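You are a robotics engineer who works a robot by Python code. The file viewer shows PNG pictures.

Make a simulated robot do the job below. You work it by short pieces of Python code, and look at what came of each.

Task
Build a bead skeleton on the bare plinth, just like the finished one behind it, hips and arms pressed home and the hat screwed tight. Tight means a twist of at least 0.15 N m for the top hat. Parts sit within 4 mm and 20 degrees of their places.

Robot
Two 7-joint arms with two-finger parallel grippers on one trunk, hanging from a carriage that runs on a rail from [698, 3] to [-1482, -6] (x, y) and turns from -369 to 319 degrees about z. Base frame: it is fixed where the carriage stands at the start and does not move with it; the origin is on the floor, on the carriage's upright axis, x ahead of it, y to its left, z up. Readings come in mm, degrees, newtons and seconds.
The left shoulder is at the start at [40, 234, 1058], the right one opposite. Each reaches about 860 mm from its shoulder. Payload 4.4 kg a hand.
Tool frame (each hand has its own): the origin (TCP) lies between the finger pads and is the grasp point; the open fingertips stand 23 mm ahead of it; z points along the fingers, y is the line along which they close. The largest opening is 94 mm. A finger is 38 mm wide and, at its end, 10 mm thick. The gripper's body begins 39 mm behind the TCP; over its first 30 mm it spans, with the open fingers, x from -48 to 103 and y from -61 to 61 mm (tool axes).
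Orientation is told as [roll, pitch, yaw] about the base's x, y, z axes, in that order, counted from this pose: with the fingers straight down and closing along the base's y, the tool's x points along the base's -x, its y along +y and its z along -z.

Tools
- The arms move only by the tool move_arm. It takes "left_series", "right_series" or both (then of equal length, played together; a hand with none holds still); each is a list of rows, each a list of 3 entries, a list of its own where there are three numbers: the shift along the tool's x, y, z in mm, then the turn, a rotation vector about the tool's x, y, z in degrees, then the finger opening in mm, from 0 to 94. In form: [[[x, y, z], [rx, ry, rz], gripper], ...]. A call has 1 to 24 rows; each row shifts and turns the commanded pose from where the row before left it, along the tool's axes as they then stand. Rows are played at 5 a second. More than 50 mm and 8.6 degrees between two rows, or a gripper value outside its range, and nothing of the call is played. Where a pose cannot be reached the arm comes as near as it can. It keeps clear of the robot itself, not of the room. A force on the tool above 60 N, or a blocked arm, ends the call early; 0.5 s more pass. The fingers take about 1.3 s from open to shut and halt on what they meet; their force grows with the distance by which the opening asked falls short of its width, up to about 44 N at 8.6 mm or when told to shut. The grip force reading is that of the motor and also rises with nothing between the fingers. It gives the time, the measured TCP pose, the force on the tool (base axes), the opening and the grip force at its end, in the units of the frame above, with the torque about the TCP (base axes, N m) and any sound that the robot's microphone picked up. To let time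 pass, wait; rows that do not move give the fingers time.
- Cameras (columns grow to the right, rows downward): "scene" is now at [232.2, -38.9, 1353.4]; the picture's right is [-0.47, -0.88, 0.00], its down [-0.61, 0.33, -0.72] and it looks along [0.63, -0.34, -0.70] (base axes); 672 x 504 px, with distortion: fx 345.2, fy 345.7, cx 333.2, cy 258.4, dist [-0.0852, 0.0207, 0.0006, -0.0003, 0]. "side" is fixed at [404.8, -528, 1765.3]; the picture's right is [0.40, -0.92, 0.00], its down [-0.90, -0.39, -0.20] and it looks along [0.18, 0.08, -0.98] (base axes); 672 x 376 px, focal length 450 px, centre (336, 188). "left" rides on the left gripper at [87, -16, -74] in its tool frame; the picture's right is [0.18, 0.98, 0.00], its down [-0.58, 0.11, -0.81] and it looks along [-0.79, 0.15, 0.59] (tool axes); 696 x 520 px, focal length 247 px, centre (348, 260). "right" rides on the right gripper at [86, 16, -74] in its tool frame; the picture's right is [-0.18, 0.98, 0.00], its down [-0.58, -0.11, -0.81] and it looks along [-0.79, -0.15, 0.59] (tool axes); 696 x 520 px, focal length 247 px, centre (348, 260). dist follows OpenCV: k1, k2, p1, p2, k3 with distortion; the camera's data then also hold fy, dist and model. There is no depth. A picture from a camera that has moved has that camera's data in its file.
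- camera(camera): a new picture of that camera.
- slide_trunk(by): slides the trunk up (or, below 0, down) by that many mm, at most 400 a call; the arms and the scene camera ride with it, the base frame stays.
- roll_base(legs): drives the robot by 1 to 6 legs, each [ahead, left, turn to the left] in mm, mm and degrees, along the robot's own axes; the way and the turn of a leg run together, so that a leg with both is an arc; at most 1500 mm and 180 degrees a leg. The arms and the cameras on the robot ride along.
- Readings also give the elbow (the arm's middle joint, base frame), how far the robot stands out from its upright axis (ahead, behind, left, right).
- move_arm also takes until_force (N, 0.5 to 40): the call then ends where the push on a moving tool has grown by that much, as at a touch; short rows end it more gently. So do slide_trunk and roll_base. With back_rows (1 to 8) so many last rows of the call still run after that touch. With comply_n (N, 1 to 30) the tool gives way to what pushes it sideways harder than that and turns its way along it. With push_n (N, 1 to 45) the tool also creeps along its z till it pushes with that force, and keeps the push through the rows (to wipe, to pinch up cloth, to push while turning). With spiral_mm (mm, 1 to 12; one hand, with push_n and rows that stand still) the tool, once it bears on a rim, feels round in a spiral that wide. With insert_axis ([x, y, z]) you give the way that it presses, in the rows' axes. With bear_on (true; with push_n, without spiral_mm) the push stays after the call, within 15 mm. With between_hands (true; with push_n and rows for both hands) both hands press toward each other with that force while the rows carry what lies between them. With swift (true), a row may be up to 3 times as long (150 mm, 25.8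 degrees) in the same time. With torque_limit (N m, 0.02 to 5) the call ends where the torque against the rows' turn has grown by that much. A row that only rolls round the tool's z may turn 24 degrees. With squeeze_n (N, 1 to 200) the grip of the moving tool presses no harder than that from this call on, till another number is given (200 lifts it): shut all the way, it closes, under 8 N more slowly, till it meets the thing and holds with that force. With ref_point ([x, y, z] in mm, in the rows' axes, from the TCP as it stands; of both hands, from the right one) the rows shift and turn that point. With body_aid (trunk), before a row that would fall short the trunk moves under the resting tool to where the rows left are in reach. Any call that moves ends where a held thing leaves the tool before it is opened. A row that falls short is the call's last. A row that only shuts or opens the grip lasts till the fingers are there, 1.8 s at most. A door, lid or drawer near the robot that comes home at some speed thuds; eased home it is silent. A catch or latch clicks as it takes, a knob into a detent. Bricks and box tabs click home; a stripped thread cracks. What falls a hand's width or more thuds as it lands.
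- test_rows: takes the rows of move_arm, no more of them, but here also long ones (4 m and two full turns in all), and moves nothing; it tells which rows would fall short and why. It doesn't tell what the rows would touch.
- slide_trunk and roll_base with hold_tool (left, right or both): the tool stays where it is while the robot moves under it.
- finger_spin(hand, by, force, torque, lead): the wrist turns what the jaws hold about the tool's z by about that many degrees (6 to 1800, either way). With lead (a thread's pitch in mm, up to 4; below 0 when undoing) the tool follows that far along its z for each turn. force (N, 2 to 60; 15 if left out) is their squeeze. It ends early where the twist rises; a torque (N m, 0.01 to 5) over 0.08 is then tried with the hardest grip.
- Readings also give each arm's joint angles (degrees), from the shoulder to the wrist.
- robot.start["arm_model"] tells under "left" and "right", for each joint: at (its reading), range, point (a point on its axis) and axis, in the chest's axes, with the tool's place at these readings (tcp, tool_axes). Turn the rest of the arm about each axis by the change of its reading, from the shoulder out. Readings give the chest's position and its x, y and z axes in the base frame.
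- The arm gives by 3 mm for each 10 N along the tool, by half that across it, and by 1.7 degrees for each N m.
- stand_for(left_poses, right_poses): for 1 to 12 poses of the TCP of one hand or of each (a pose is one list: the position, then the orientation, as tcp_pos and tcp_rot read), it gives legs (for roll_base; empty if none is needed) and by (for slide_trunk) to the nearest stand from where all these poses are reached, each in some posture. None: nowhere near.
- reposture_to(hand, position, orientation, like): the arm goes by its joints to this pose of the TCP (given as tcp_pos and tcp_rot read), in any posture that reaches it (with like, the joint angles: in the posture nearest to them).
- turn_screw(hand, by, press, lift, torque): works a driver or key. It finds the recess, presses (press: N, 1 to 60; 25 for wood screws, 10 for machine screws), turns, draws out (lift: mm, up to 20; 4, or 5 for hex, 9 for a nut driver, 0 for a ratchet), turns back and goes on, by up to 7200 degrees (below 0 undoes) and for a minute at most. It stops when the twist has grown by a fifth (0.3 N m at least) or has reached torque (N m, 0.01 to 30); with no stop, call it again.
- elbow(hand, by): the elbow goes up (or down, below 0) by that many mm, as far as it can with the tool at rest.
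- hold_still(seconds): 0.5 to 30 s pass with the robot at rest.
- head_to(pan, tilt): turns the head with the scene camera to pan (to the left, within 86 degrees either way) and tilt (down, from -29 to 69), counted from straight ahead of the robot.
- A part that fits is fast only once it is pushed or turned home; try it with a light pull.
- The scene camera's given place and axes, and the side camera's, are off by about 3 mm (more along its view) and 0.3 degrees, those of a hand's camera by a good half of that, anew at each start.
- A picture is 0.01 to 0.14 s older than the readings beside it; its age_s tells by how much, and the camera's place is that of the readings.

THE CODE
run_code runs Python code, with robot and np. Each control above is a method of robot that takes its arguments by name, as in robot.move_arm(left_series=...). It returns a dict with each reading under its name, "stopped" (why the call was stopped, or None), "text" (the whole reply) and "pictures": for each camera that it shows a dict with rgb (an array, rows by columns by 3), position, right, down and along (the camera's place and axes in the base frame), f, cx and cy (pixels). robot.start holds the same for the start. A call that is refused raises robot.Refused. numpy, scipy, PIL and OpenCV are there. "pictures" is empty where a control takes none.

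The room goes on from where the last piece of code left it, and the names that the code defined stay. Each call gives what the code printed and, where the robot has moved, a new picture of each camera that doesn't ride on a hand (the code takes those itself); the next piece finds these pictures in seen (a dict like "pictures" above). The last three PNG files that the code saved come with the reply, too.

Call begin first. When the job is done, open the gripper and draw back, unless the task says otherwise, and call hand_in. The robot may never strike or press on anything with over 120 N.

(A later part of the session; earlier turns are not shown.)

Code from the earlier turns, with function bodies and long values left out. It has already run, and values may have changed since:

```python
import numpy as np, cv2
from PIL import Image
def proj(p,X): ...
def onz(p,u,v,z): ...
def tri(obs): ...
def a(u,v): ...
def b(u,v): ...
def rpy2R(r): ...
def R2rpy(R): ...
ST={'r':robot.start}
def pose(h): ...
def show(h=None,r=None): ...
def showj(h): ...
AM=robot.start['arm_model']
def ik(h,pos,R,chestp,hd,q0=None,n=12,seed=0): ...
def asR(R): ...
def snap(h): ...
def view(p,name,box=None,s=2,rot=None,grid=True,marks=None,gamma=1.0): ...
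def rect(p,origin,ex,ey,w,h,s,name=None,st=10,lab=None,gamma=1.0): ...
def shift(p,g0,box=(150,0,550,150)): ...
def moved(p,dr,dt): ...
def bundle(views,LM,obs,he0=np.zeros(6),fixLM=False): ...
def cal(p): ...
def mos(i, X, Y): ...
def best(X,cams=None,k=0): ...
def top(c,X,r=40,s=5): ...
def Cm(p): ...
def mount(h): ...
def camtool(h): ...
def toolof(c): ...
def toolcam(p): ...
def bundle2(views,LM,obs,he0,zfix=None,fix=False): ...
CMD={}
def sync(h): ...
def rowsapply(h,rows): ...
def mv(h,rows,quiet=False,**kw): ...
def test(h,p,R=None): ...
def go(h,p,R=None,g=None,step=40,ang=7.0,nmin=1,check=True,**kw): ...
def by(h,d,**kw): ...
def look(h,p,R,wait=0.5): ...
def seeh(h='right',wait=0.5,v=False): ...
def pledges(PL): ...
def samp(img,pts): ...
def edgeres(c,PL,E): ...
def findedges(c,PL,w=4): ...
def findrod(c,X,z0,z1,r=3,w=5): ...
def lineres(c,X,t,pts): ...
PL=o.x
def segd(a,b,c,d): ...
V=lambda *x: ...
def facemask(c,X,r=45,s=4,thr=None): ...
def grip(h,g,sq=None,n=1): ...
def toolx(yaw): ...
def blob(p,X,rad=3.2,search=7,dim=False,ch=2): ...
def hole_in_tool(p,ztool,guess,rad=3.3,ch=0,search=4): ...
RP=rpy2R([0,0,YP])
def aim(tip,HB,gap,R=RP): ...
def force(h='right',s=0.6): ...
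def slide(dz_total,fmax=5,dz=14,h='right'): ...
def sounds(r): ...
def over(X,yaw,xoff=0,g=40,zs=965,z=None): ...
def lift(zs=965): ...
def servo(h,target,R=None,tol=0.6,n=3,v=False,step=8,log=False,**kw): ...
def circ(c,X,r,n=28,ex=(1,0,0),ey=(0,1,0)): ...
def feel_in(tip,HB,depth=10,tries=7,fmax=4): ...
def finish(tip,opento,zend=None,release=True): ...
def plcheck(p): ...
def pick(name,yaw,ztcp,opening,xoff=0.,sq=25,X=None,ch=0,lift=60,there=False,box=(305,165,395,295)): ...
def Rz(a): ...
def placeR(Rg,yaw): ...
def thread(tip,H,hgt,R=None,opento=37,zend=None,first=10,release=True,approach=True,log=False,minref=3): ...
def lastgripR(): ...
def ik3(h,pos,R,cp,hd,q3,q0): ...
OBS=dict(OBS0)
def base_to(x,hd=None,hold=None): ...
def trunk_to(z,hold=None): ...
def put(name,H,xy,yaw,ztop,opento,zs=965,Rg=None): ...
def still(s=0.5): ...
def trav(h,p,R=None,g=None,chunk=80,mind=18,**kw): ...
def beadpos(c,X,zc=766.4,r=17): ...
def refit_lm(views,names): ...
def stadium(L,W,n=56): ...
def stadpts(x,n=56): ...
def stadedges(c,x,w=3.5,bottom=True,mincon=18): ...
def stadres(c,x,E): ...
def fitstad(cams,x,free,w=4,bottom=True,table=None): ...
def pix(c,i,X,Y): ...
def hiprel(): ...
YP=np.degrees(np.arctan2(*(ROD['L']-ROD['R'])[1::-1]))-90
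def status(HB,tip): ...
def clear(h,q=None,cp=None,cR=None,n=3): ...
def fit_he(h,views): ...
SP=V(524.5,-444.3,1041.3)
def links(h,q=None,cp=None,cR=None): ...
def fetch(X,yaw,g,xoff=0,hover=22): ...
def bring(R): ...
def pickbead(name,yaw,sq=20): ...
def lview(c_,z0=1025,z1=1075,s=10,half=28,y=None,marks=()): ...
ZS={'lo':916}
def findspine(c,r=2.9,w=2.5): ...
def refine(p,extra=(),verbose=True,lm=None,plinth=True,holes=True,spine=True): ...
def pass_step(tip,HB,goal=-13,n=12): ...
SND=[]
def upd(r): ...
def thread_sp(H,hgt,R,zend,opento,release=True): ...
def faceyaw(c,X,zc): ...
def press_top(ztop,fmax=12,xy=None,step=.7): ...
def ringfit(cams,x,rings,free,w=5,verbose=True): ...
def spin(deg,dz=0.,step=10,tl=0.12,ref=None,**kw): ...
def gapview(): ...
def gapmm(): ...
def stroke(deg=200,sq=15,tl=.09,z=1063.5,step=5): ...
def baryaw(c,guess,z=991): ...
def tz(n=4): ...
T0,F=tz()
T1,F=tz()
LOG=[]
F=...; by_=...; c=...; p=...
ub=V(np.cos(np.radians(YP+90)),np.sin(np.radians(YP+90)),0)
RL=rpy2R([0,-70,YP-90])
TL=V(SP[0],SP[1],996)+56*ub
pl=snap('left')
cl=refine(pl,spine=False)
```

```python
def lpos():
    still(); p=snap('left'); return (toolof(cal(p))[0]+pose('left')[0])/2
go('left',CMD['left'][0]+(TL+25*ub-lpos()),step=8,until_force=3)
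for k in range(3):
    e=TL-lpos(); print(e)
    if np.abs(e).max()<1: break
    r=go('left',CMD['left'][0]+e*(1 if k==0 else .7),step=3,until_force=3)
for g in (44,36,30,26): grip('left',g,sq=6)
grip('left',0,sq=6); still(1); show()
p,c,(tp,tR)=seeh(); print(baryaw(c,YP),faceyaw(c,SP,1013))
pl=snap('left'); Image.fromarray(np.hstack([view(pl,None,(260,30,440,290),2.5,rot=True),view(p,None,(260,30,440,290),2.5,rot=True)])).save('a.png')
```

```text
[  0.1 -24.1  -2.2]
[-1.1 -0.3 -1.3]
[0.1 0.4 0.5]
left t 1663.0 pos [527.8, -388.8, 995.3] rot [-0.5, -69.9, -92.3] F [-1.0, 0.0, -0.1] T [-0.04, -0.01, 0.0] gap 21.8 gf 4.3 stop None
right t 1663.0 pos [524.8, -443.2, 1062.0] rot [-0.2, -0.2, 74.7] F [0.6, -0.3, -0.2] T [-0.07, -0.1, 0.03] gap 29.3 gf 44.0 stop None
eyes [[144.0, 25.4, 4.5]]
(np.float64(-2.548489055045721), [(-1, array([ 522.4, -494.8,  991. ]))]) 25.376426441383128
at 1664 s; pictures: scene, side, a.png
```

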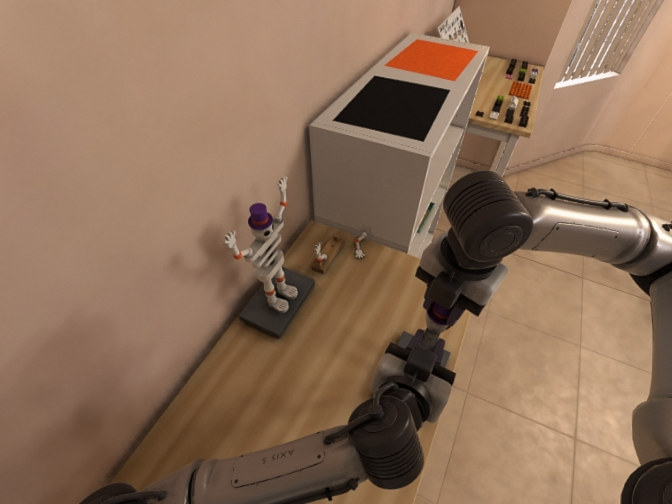

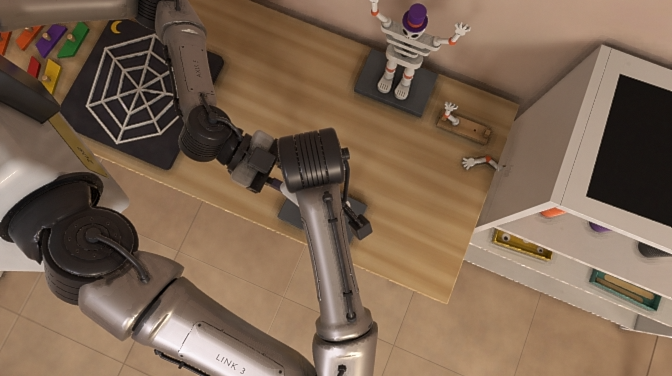

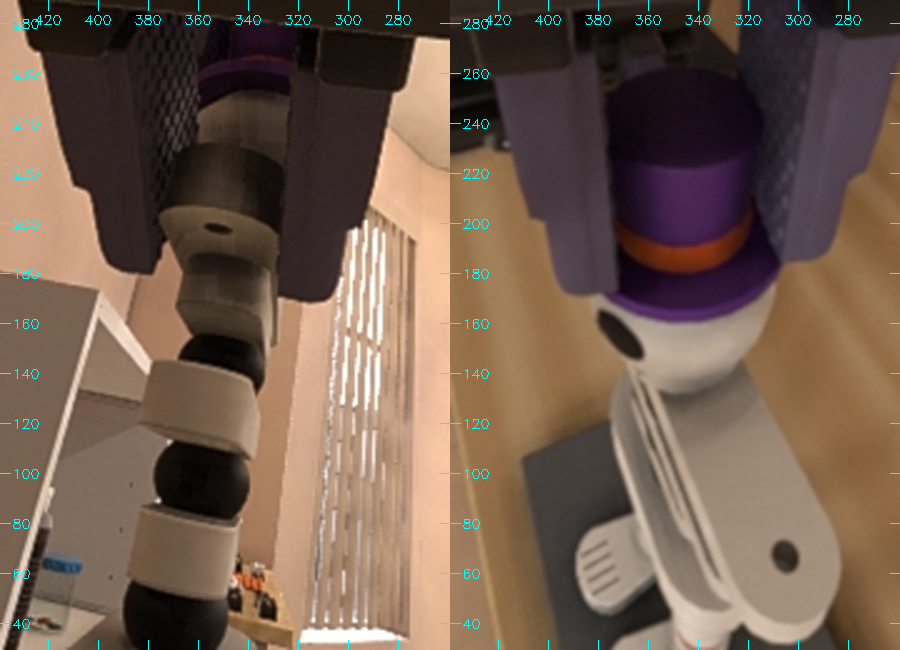

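```python
def tighten(deg,step=8,tl=.2):
    r=spin(deg,dz=deg/360,step=step,tl=tl,ref=V(0,-.3,0)); T,F=tz(3); p,c,(tp,tR)=seeh(wait=0)
    print('hand %.1f twist %.3f'%(R2rpy(tR)[2],T),'F',F,'left F',ST['r']['left_wrist_force'],'stop-T',r['right_torque'][2],end=' '); fy=faceyaw(c,SP,1013)
    return r,T,F,p,c
for k in range(4):
    r,T,F,p,c=tighten(28)
    if r['stopped'] or abs(T)>.15: break
print(baryaw(c,YP)); view(p,'a.png',(230,40,470,240),3,rot=True)
```

```text
hand 47.0 twist -0.003 F [-0.7  0.  -2.9] left F [0.7, -0.3, 1.4] stop-T 0.02 eyes [[225.0, 22.8, 3.8]]
hand 18.9 twist 0.007 F [1.2 0.6 0.1] left F [-0.9, -1.0, -0.3] stop-T 0.07 eyes [[208.0, 24.2, 3.3], [169.0, -31.5, 3.2]]
hand -8.7 twist 0.037 F [-0.8 -0.2 -1.8] left F [1.3, -0.3, 1.0] stop-T 0.07 eyes [[244.0, -31.3, 5.0], [104.0, 22.9, 5.3]]
hand -36.9 twist 0.027 F [-0.1 -0.2  0.3] left F [0.1, -0.4, -0.3] stop-T 0.06 eyes [[227.0, -31.9, 3.9]]
(None, [])
at 1674 s; pictures: scene, side, a.png
```

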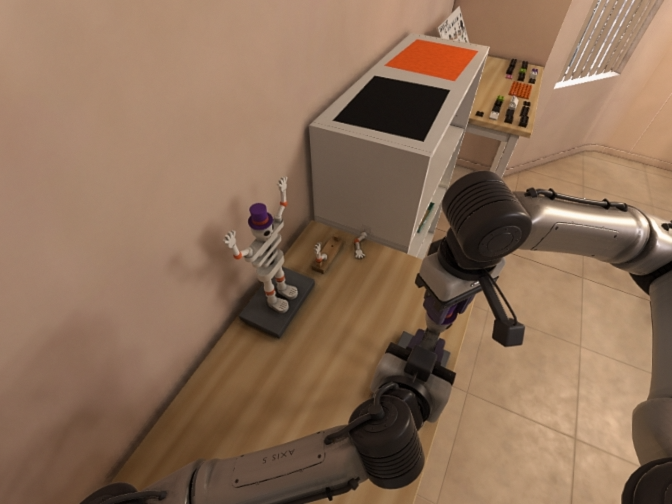

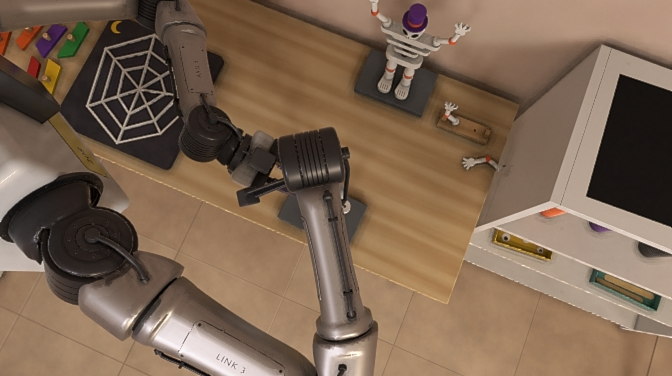

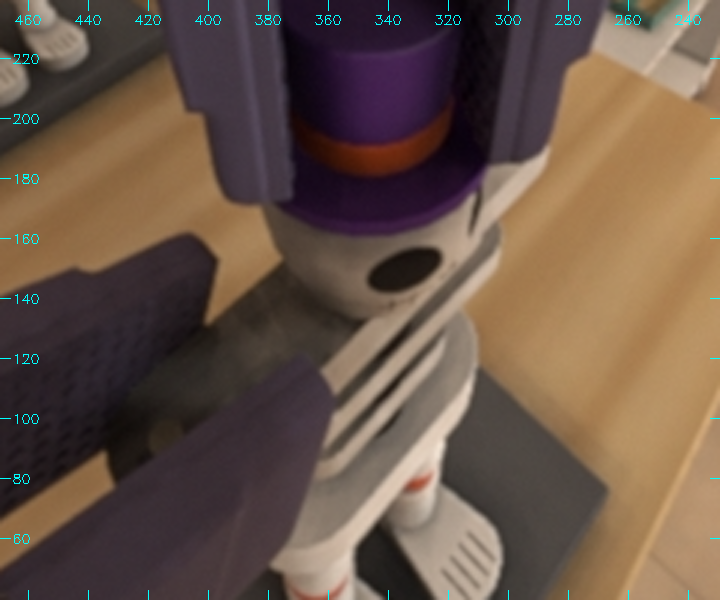

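```python
def regrip(yaw=75,z=1061.5):
    grip('right',39); sync('right'); back=yaw-R2rpy(pose('right')[1])[2]; n=int(np.ceil(abs(back)/20))
    mv('right',[[[0.,0.,0.],[0.,0.,-back/n],39.]]*n)
    servo('right',[SP[0],SP[1],z],[0,0,yaw],n=6,tol=.55,step=2,until_force=3); T0,_=tz(4)
    grip('right',0,sq=200); T,F=tz(2); print('zero %.3f gripped %.3f'%(T0,T),F)
regrip()
for k in range(6):
    r,T,F,p,c=tighten(20,step=5,tl=.18)
    if r['stopped'] or abs(T)>.15: break
view(p,'a.png',(230,40,470,240),3,rot=True)
```

```text
servo 2 at [ 524.6 -444.7 1061.2] err [ 0.  -0.   0.3] rot [ 0.2 -0.1 74.9] nref 3.5
zero 0.000 gripped 0.020 [ 1.2 -0.2  0.4]
hand 54.9 twist 0.063 F [-0.8 -1.1  0.5] left F [0.4, 1.1, 0.1] stop-T 0.08 eyes [[203.0, 23.0, 1.6]]
hand 35.2 twist 0.050 F [-0.5 -0.4 -0.2] left F [-0.6, 0.4, -0.2] stop-T 0.12 eyes [[220.0, 23.7, 2.4], [75.0, -30.9, 1.8]]
hand 15.0 twist 0.077 F [-0.4 -0.7 -0.6] left F [0.6, 1.0, 1.5] stop-T 0.14 eyes [[202.0, 22.5, 2.1], [180.0, -34.1, 1.4]]
hand -4.9 twist 0.090 F [-0.2 -0.9  0.6] left F [1.4, 0.8, 0.5] stop-T 0.13 eyes [[229.0, -31.7, 1.7], [126.0, 23.2, 1.4]]
hand -24.7 twist 0.087 F [-0.8 -1.1  0.1] left F [0.2, 0.4, 0.2] stop-T 0.15 eyes [[259.0, -31.8, 1.7], [52.0, 25.7, -0.4]]
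hand -44.7 twist 0.157 F [-1.4 -0.4 -0.6] left F [2.2, -0.2, 0.0] stop-T 0.18 eyes [[211.0, -34.2, 2.8]]
at 1712 s; pictures: scene, side, a.png
```

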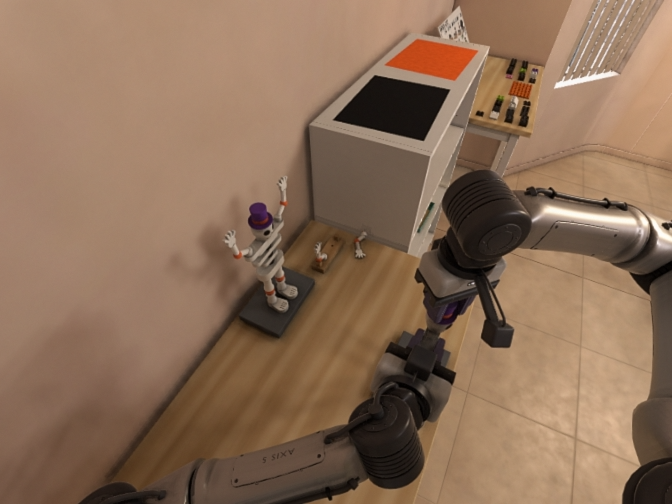

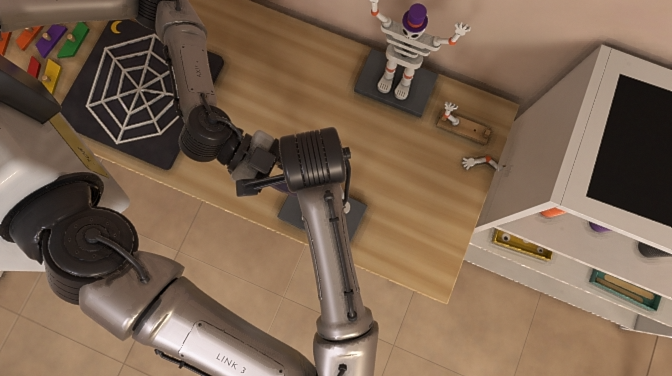

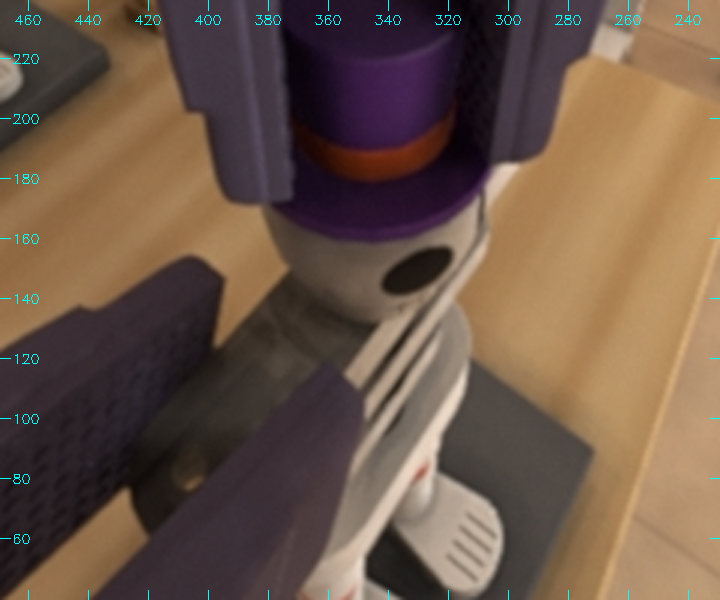

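```python
grip('left',0,sq=15); still(); show('left')
regrip(yaw=60,z=1061)
for k in range(8):
    r,T,F,p,c=tighten(14,step=3.5,tl=.33)
    if r['stopped'] or abs(T)>.25: break
print(baryaw(c,YP)); view(p,'a.png',(230,40,470,240),3,rot=True); print(SND[-3:])
```

```text
left t 1713.5 pos [528.2, -389.2, 995.8] rot [-0.1, -69.9, -92.5] F [1.7, 0.5, 0.3] T [-0.01, 0.02, 0.01] gap 21.4 gf 12.9 stop None
servo 0 at [ 524.9 -444.3 1061.2] err [-0.3 -0.4 -0.2] rot [ 0.3  0.  60. ] nref 1.3
zero -0.013 gripped 0.005 [-1.1  0.7  0.6]
hand 46.1 twist 0.133 F [-0.1 -0.4 -0.1] left F [0.0, -0.5, 0.5] stop-T 0.19 eyes [[216.0, 22.0, 3.8], [19.0, -33.9, 0.8]]
hand 32.0 twist 0.140 F [0.  0.7 3.3] left F [0.2, -0.7, -0.7] stop-T 0.22 eyes [[232.0, 21.3, 2.7], [95.0, -34.5, 2.1]]
STOPPED: stopped in row 4 (right hand): the torque grew by the amount asked; the commanded pose is now the measured one []
hand 20.1 twist -0.053 F [ 0.8 -0.1  0.2] left F [-0.4, 0.8, -0.4] stop-T -0.07 eyes [[216.0, 21.2, 2.7], [152.0, -35.4, 2.1]]
(np.float64(-4.2314484633771485), [(-1, array([ 520.9, -494.9,  991. ]))])
[(1267.5, 'heard: pop'), (1376.9, 'heard: snap'), (1442.1, 'heard: pop')]
at 1729 s; pictures: scene, side, a.png
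```

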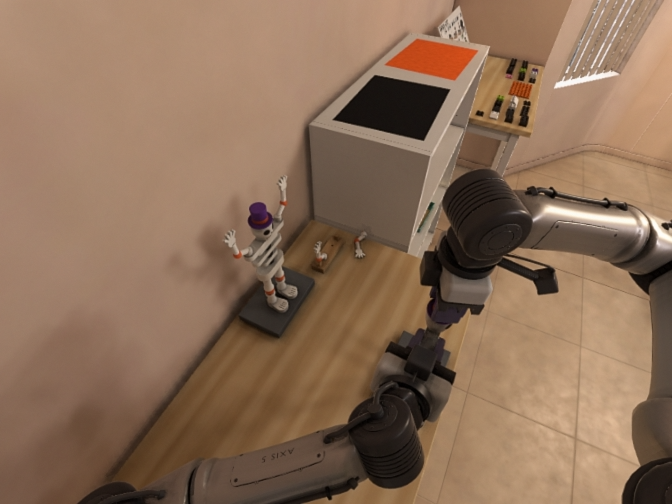

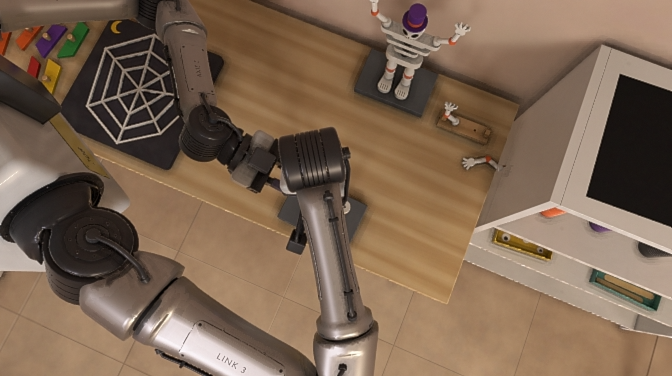

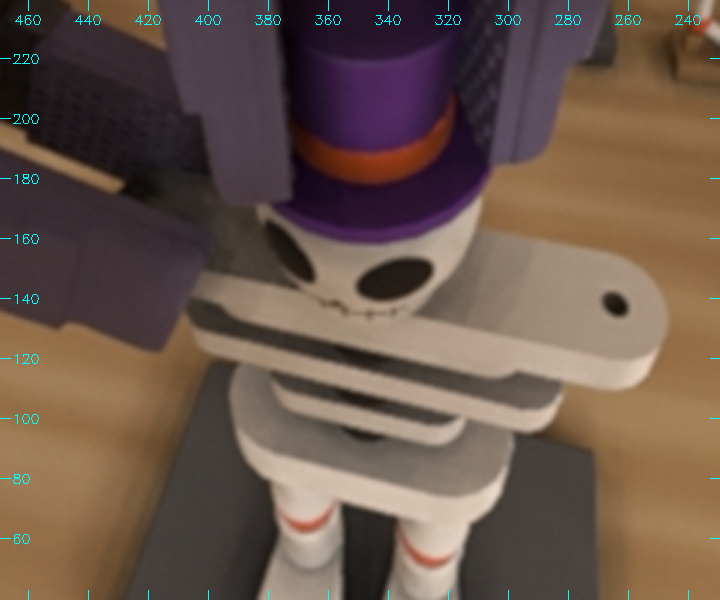

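```python
for k in range(16):
    r=mv('right',[[[0.,0.,0.],[0.,0.,.25],0.]]); T,F=tz(2)
    print(k,'cmd yaw %.2f'%R2rpy(CMD['right'][1])[2],'yaw',ST['r']['right_tcp_rot'][2],'end-T',r['right_torque'][2],'twist %.3f'%T,F,'left',ST['r']['left_wrist_force'])
    if T>.24: break
```

```text
0 cmd yaw 19.65 yaw 19.6 end-T -0.01 twist 0.035 [1.6 1.3 0. ] left [-2.2, -0.6, -0.3]
1 cmd yaw 19.40 yaw 19.6 end-T 0.05 twist 0.020 [1.9 1.7 0.3] left [-2.3, 0.5, 1.7]
2 cmd yaw 19.15 yaw 19.4 end-T 0.18 twist 0.100 [ 0.1 -0.2 -0.2] left [0.0, 0.1, -0.6]
3 cmd yaw 18.90 yaw 19.2 end-T 0.1 twist 0.085 [-0.6 -1.  -0.5] left [-0.4, 0.2, 0.2]
4 cmd yaw 18.65 yaw 19.2 end-T 0.2 twist 0.200 [ 0.6 -2.   0.2] left [-0.5, 0.6, -0.6]
5 cmd yaw 18.40 yaw 19.2 end-T 0.14 twist 0.185 [ 1.6 -0.2  0.2] left [-2.2, -0.5, -0.2]
6 cmd yaw 18.15 yaw 18.9 end-T 0.45 twist 0.450 [0.6 0.1 0.3] left [-1.6, 0.6, 0.0]
at 1739 s; pictures: scene, side
```

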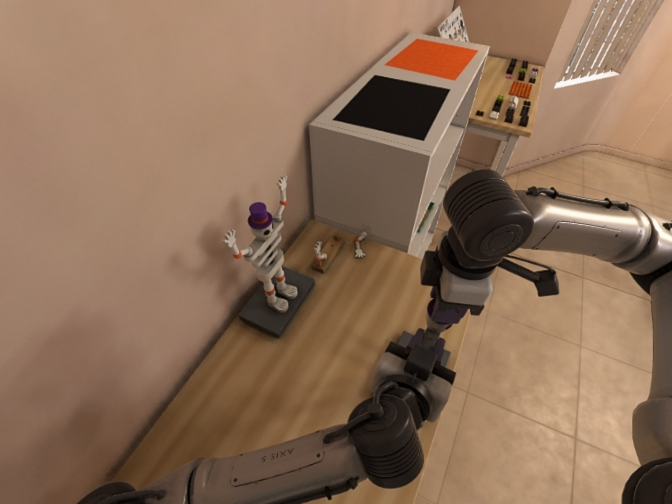

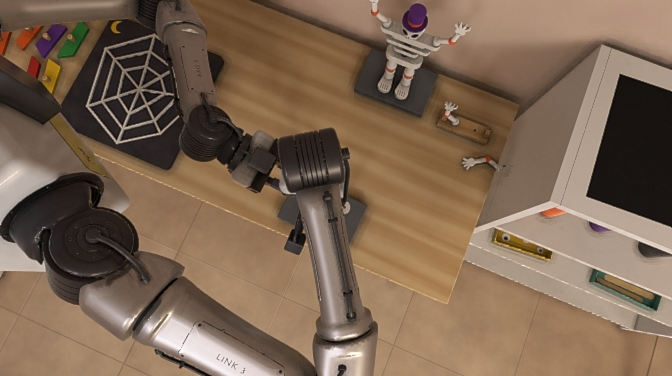

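```python
mv('right',[[[0.,0.,0.],[0.,0.,-.5],0.]]); T,F=tz(2); print(T,F)
grip('right',40); still(); sync('right'); by('right',[0,0,50],step=8,until_force=4)
grip('left',46); still(); sync('left'); go('left',CMD['left'][0]+75*ub+[0,0,5],step=10,until_force=4)
trav('right',[505,-445,1112],[0,0,YP]); p,c,(tp,tR)=seeh(v=True); print('skull',faceyaw(c,SP,1013),'bar',baryaw(c,YP))
i1=view(p,None,(250,0,450,200),3.2,rot=True)
pl=snap('left'); i2=view(pl,None,(280,0,420,250),2.56,rot=True)
Image.fromarray(np.hstack([i1,i2[:640]])).save('a.png'); print(SND[-3:])
```

```text
0.34 [0.  0.2 0.4]
refine 0 holes [ 0  0 16 25] spine [2.2] corr [-0.6 -0.9 -4.4  0.6  0.8  0.2] rms 1.41
eyes [[93.0, -37.4, 2.5], [64.0, 16.7, 4.6]]
skull -10.35402253614971 bar (np.float64(-3.1631614415626217), [(1, array([ 527., -394.,  991.])), (-1, array([ 521.5, -493.8,  991. ]))])
[(1267.5, 'heard: pop'), (1376.9, 'heard: snap'), (1442.1, 'heard: pop')]
at 1751 s; pictures: scene, side, a.png
```

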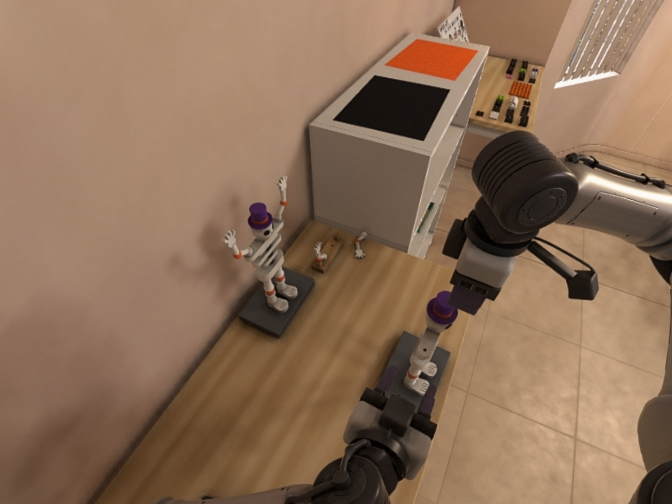

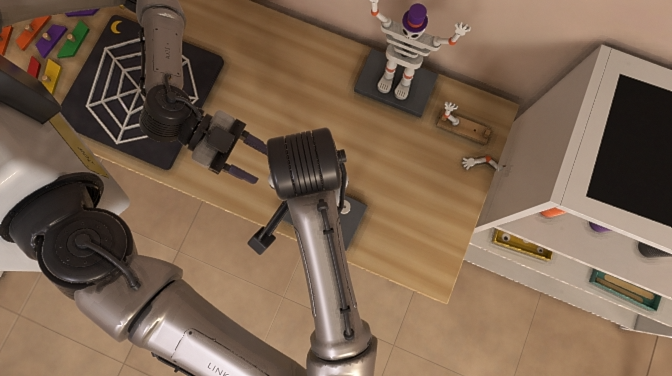

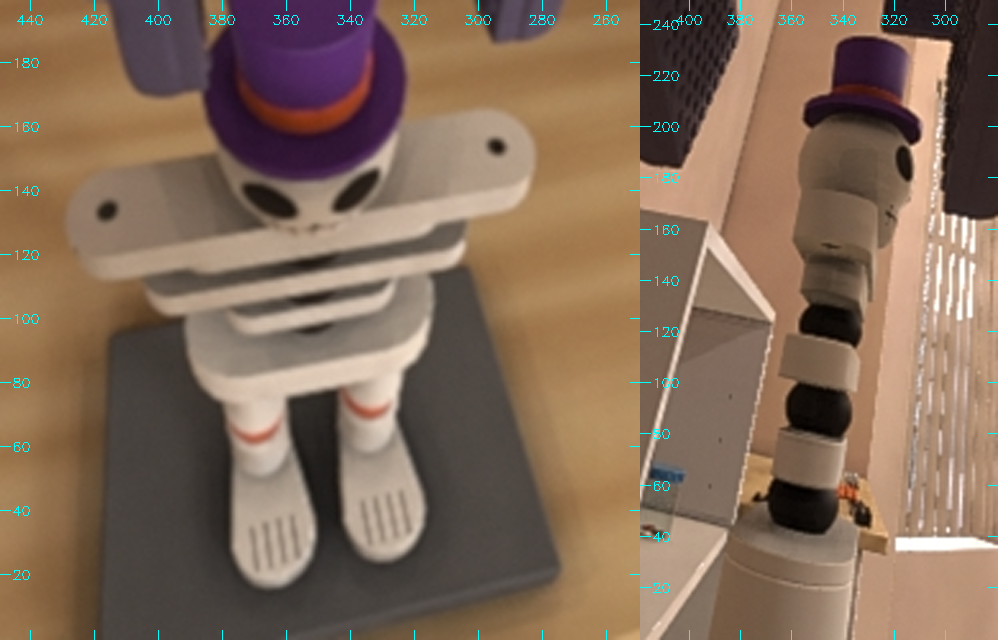

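```python
import inspect
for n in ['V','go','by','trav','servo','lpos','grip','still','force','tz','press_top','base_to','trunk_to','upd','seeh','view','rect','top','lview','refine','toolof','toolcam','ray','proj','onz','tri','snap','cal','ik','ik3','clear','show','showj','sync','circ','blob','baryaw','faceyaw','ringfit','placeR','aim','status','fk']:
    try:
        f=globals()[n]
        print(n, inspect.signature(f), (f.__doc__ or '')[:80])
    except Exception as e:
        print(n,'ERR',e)
print(OBS)
print(SND)
print({k:(np.round(v[0],1),np.round(R2rpy(v[1]),1),v[2:]) for k,v in CMD.items()} if isinstance(CMD['left'],(list,tuple)) else CMD)
from PIL import Image
for c in ['scene','side']:
    r=robot.camera(camera=c)
    Image.fromarray(r['pictures'][c]['rgb']).resize((1344,int(r['pictures'][c]['rgb'].shape[0]*2))).save(c+'.png')
print(r['text'])
```

```text
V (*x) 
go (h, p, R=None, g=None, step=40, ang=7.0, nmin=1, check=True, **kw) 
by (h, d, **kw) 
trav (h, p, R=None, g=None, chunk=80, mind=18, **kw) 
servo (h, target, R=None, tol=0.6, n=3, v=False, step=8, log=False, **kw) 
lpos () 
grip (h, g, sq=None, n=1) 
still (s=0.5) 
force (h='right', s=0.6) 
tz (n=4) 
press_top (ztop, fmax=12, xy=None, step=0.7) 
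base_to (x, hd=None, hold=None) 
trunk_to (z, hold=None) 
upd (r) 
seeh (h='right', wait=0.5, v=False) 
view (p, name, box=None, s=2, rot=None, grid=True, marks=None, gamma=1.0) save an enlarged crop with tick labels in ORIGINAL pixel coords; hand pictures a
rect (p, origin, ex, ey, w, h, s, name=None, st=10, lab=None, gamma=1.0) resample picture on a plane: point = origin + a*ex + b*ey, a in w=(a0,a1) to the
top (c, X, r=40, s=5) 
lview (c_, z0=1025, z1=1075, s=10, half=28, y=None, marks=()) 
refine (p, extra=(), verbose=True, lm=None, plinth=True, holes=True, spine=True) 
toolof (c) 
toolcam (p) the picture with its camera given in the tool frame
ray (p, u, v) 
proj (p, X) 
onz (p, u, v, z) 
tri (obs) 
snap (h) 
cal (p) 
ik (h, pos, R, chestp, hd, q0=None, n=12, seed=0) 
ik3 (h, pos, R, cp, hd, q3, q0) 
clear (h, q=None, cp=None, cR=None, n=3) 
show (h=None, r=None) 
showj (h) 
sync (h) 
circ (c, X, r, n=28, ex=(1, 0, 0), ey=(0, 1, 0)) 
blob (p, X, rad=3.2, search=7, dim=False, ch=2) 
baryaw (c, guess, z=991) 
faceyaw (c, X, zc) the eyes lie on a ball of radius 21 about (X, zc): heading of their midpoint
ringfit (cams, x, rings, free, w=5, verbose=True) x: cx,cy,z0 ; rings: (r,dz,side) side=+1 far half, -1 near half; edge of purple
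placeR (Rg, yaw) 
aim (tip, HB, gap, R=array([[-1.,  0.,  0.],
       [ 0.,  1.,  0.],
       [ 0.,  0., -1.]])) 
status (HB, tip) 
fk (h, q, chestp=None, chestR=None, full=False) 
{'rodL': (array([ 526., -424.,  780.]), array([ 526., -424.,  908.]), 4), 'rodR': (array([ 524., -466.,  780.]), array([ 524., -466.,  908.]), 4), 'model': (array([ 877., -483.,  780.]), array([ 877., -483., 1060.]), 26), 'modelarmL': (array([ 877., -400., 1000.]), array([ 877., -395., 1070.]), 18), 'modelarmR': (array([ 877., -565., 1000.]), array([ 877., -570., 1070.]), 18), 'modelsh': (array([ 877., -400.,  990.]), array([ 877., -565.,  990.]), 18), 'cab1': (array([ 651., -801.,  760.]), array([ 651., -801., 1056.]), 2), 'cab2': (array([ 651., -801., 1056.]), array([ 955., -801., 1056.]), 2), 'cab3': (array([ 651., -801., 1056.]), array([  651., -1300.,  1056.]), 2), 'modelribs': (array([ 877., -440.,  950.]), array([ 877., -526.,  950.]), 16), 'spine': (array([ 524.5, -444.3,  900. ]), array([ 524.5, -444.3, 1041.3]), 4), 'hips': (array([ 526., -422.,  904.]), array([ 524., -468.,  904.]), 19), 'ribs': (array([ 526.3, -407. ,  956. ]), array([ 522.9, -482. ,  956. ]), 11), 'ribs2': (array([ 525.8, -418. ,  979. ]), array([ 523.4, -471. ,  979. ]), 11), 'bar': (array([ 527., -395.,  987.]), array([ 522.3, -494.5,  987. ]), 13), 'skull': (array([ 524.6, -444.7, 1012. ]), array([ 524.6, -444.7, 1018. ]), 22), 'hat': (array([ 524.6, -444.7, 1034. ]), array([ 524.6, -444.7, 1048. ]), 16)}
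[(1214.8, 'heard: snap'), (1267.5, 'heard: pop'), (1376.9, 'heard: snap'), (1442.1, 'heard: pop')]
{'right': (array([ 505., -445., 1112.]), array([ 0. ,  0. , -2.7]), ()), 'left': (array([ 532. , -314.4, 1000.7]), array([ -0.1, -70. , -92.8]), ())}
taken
at 1751 s; pictures: scene.png, side.png
```

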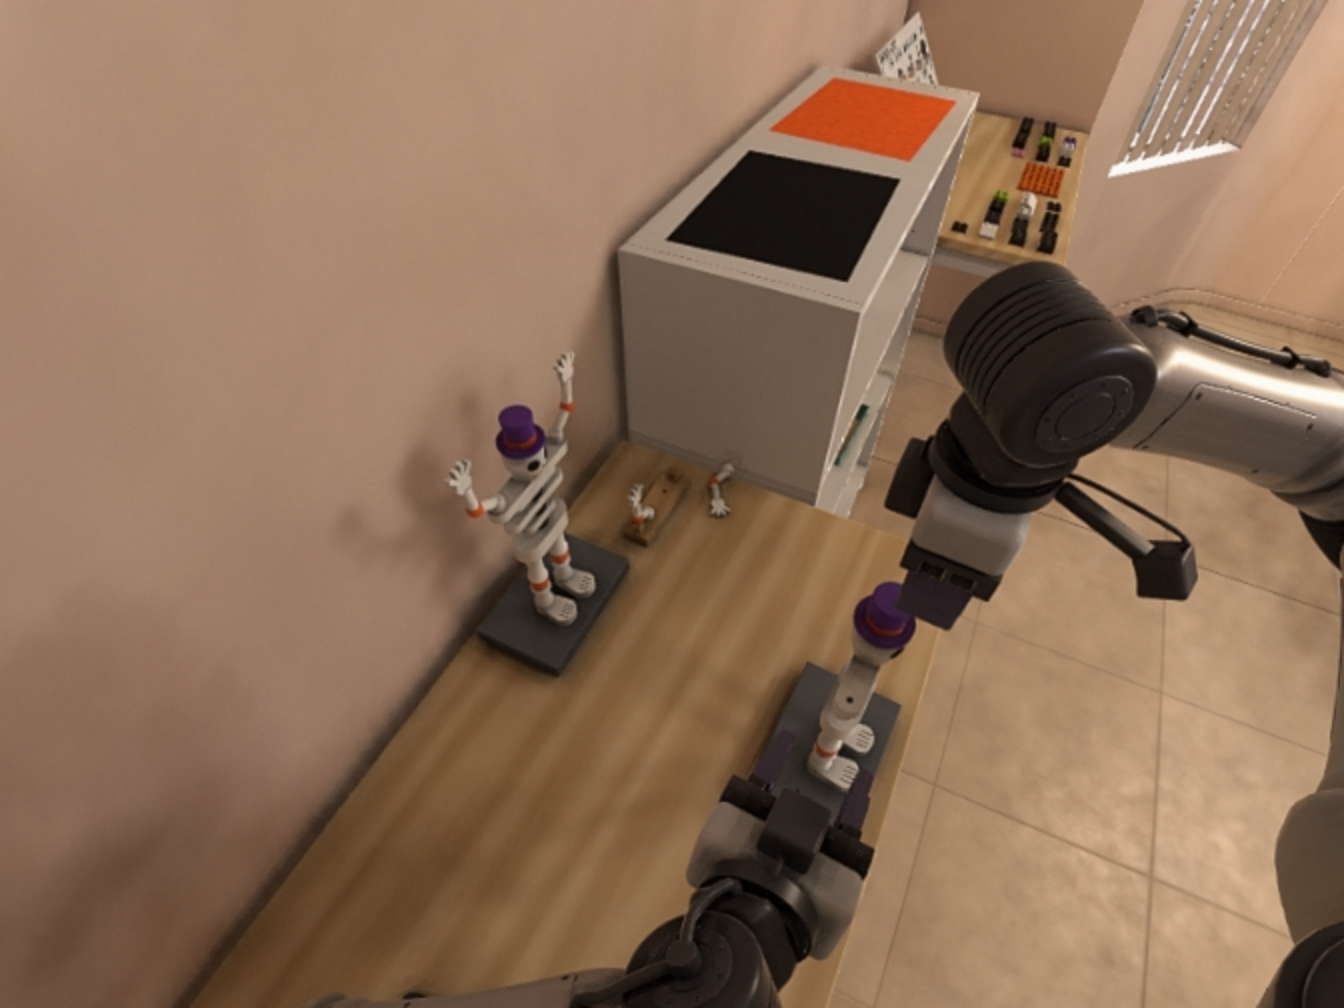

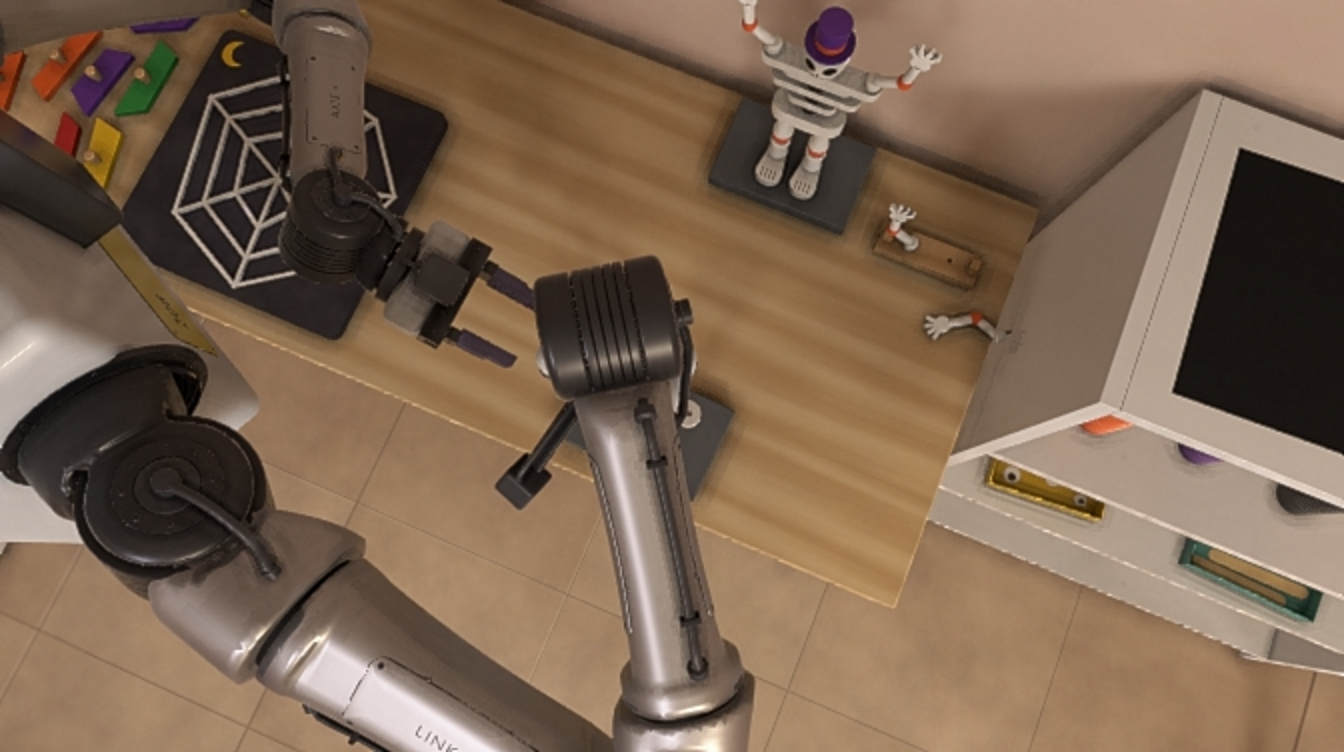

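```python
show('right'); showj('right'); show('left'); showj('left')
print(PL if 'PL' in globals() else None, ZS if 'ZS' in globals() else None)
```

```text
right t 1750.6 pos [506.2, -445.3, 1110.6] rot [0.2, 0.3, -2.4] F [0.1, -0.4, -0.5] T [-0.01, 0.05, 0.01] gap 39.9 gf 0.0 stop None
right q [67.6, 78.6, -44.8, 138.2, 105.2, -108.6, 37.6] elbow [237.1, -599.0, 1160.9] chest [368.9, 1.1, 1176.9] base [369.1, -0.7, -25.1]
left t 1750.6 pos [531.8, -314.2, 999.6] rot [0.0, -70.0, -92.8] F [-0.3, 0.4, -0.5] T [0.02, 0.04, 0.0] gap 46.0 gf 0.0 stop None
left q [57.9, 1.5, -91.1, 125.2, 5.4, -63.1, 58.5] elbow [782.3, 40.5, 975.4] chest [368.9, 1.1, 1176.9] base [369.1, -0.7, -25.1]
[ 525.  -444.5  782.4   -2.7   55.3   85.6] {'lo': 996}
at 1751 s; pictures: none, as the robot has not moved
```

```python
print(AM['right']['range'])
cp=np.array(ST['r']['chest position']); q=np.array(ST['r']['right_joint angles'])
def opts(h,p,rpy,cp,hd,n=14):
    S=ik(h,V(*p),rpy2R(rpy) if len(np.shape(rpy))==1 else rpy,cp,hd,n=n)
    for s in sorted(S,key=lambda s:s[2]): print('  ',np.round(s),clear(h,s,np.array(cp,float),Rz(hd),2))
print('pick'); opts('right',(820,-613,820),[0,-45,0],cp,-25)
print('pick2'); opts('right',(775,-727,790),[0,40,128],cp,-25)
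print('ins'); opts('right',(510,-366,1036),[0,-45,YP],(0,0,1177),-15)
```

```text
[[-66.0, 170.0], [-23.0, 147.0], [-147.0, 147.0], [2.0, 144.0], [-164.0, 164.0], [-115.0, 115.0], [-172.0, 172.0]]
pick
   [  84.   46. -125.   71.  114.   -7.  -16.] [(21, 'cam', 'table'), (56, 'fore', 'bar')]
   [  53.   49.  -69.   72. -104.   31.  172.] [(21, 'cam', 'table'), (23, 'fore', 'bar')]
   [ 31.  26.  -8.  72.  48. -60. -29.] [(-27, 'fore', 'hips'), (-11, 'fore', 'rodR')]
   [ 56. -15.  74.  72. -12. -79. -85.] [(21, 'cam', 'table'), (44, 'upper', 'bar')]
   [ 61. -16.  83.  72. 162.  77.  89.] [(21, 'cam', 'table'), (54, 'upper', 'bar')]
pick2
   [  88.   37. -146.   60.   55.  -23.  -83.] [(46, 'body', 'table'), (46, 'neck', 'table')]
   [  59.   46.  -80.   60.   40.  -43. -117.] [(29, 'fore', 'bar'), (46, 'body', 'table')]
   [  41.   38.  -37.   60.   24.  -53. -137.] [(11, 'fore', 'bar'), (15, 'fore', 'ribs')]
   [  37.   32.  -22.   60. -163.   56.   34.] [(0, 'fore', 'ribs'), (4, 'fore', 'hips')]
   [  36.   14.   15.   60.   -3.  -58. -171.] [(-66, 'fore', 'hips'), (-50, 'fore', 'rodR')]
   [ 43.   1.  42.  60. 161.  55. -11.] [(-34, 'elbow', 'hips'), (-26, 'fore', 'hips')]
   [ 68.  -9.  98.  60. -46. -37. 132.] [(37, 'upper', 'bar'), (39, 'elbow', 'bar')]
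ins
   [ 86.  53. -89. 114.  49. -61.  59.] [(41, 'body', 'hat'), (51, 'body', 'skull')]
   [ 56.  45. -49. 114.  43. -78.  41.] [(41, 'body', 'hat'), (51, 'body', 'skull')]
   [ 49.  40. -39. 114.  40. -84.  35.] [(41, 'body', 'hat'), (51, 'body', 'skull')]
   [  49.   40.  -39.  114. -140.   83. -145.] [(41, 'body', 'hat'), (51, 'body', 'skull')]
   [  48.   39.  -37.  114. -141.   84. -146.] [(41, 'body', 'hat'), (51, 'body', 'skull')]
   [  35.    1.    1.  114.   10. -104.   -8.] [(40, 'body', 'hat'), (50, 'body', 'skull')]
   [  39.  -21.   20.  114.  -10. -104.  -34.] [(41, 'body', 'hat'), (51, 'body', 'skull')]
at 1751 s; pictures: none, as the robot has not moved
```

```python
ZS['lo']=1040
sync('right')
trav('right',(530,-500,1135),RP,g=30)
trav('right',(660,-610,1100),[0,-10,0])
showj('right'); print(clear('right'))
r=upd(robot.elbow(hand='right',by=120)); sync('right'); showj('right'); print(r['text'].split('\n')[0], clear('right'))
```

```text
right q [70.1, 64.1, -48.6, 97.4, 83.2, -103.9, 3.3] elbow [330.8, -596.4, 1132.4] chest [369.6, 1.4, 1175.3] base [369.1, -0.6, -25.2]
[(152, 'cam', 'hat'), (153, 'upper', 'hat'), (157, 'fore', 'hat')]
right q [119.1, 67.3, -114.3, 97.5, 100.4, -81.2, 2.8] elbow [302.1, -596.0, 1250.6] chest [369.1, 1.5, 1176.9] base [369.1, -0.7, -25.1]
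time: 1756.1 [(152, 'cam', 'hat'), (160, 'body', 'cab1'), (160, 'body', 'cab2')]
at 1756 s; pictures: scene, side
```

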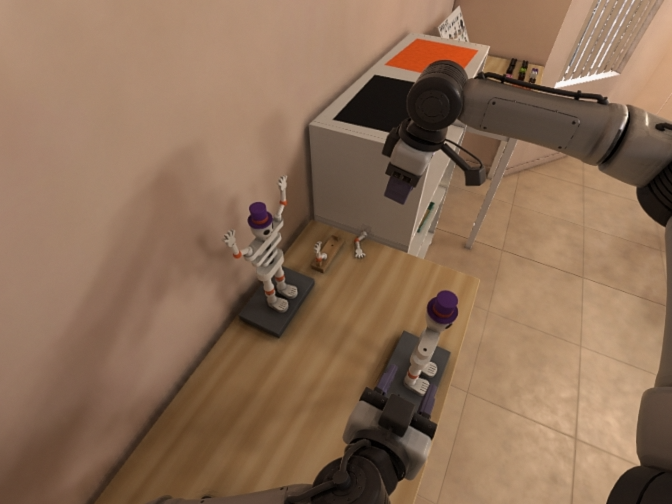

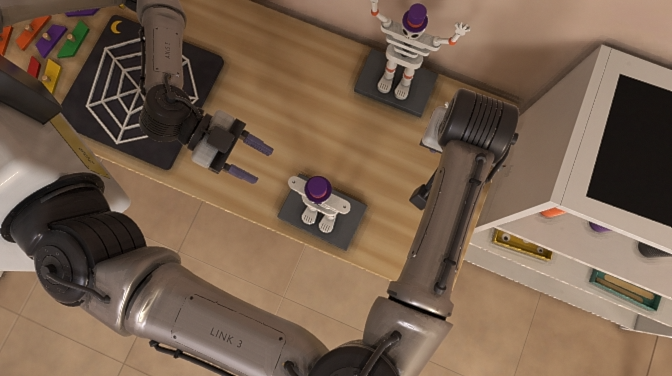

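```python
RA=rpy2R([0,-45,0])
trav('right',(790,-520,1060),RA)
showj('right'); print(clear('right'))
still(); pm=snap('right'); cm=cal(pm)
view(pm,'a.png',s=2)
rect(cm,(877,0,0),(0,-1,0),(0,0,1),(380,590),(960,1095),6,'b.png')
```

```text
right q [105.3, 60.0, -111.5, 106.3, 73.5, -38.8, 31.2] elbow [358.5, -596.2, 1222.6] chest [369.3, 1.2, 1179.8] base [369.1, -0.6, -25.1]
[(86, 'body', 'model'), (92, 'body', 'modelarmR'), (93, 'neck', 'model')]
at 1760 s; pictures: scene, side, a.png, b.png
```

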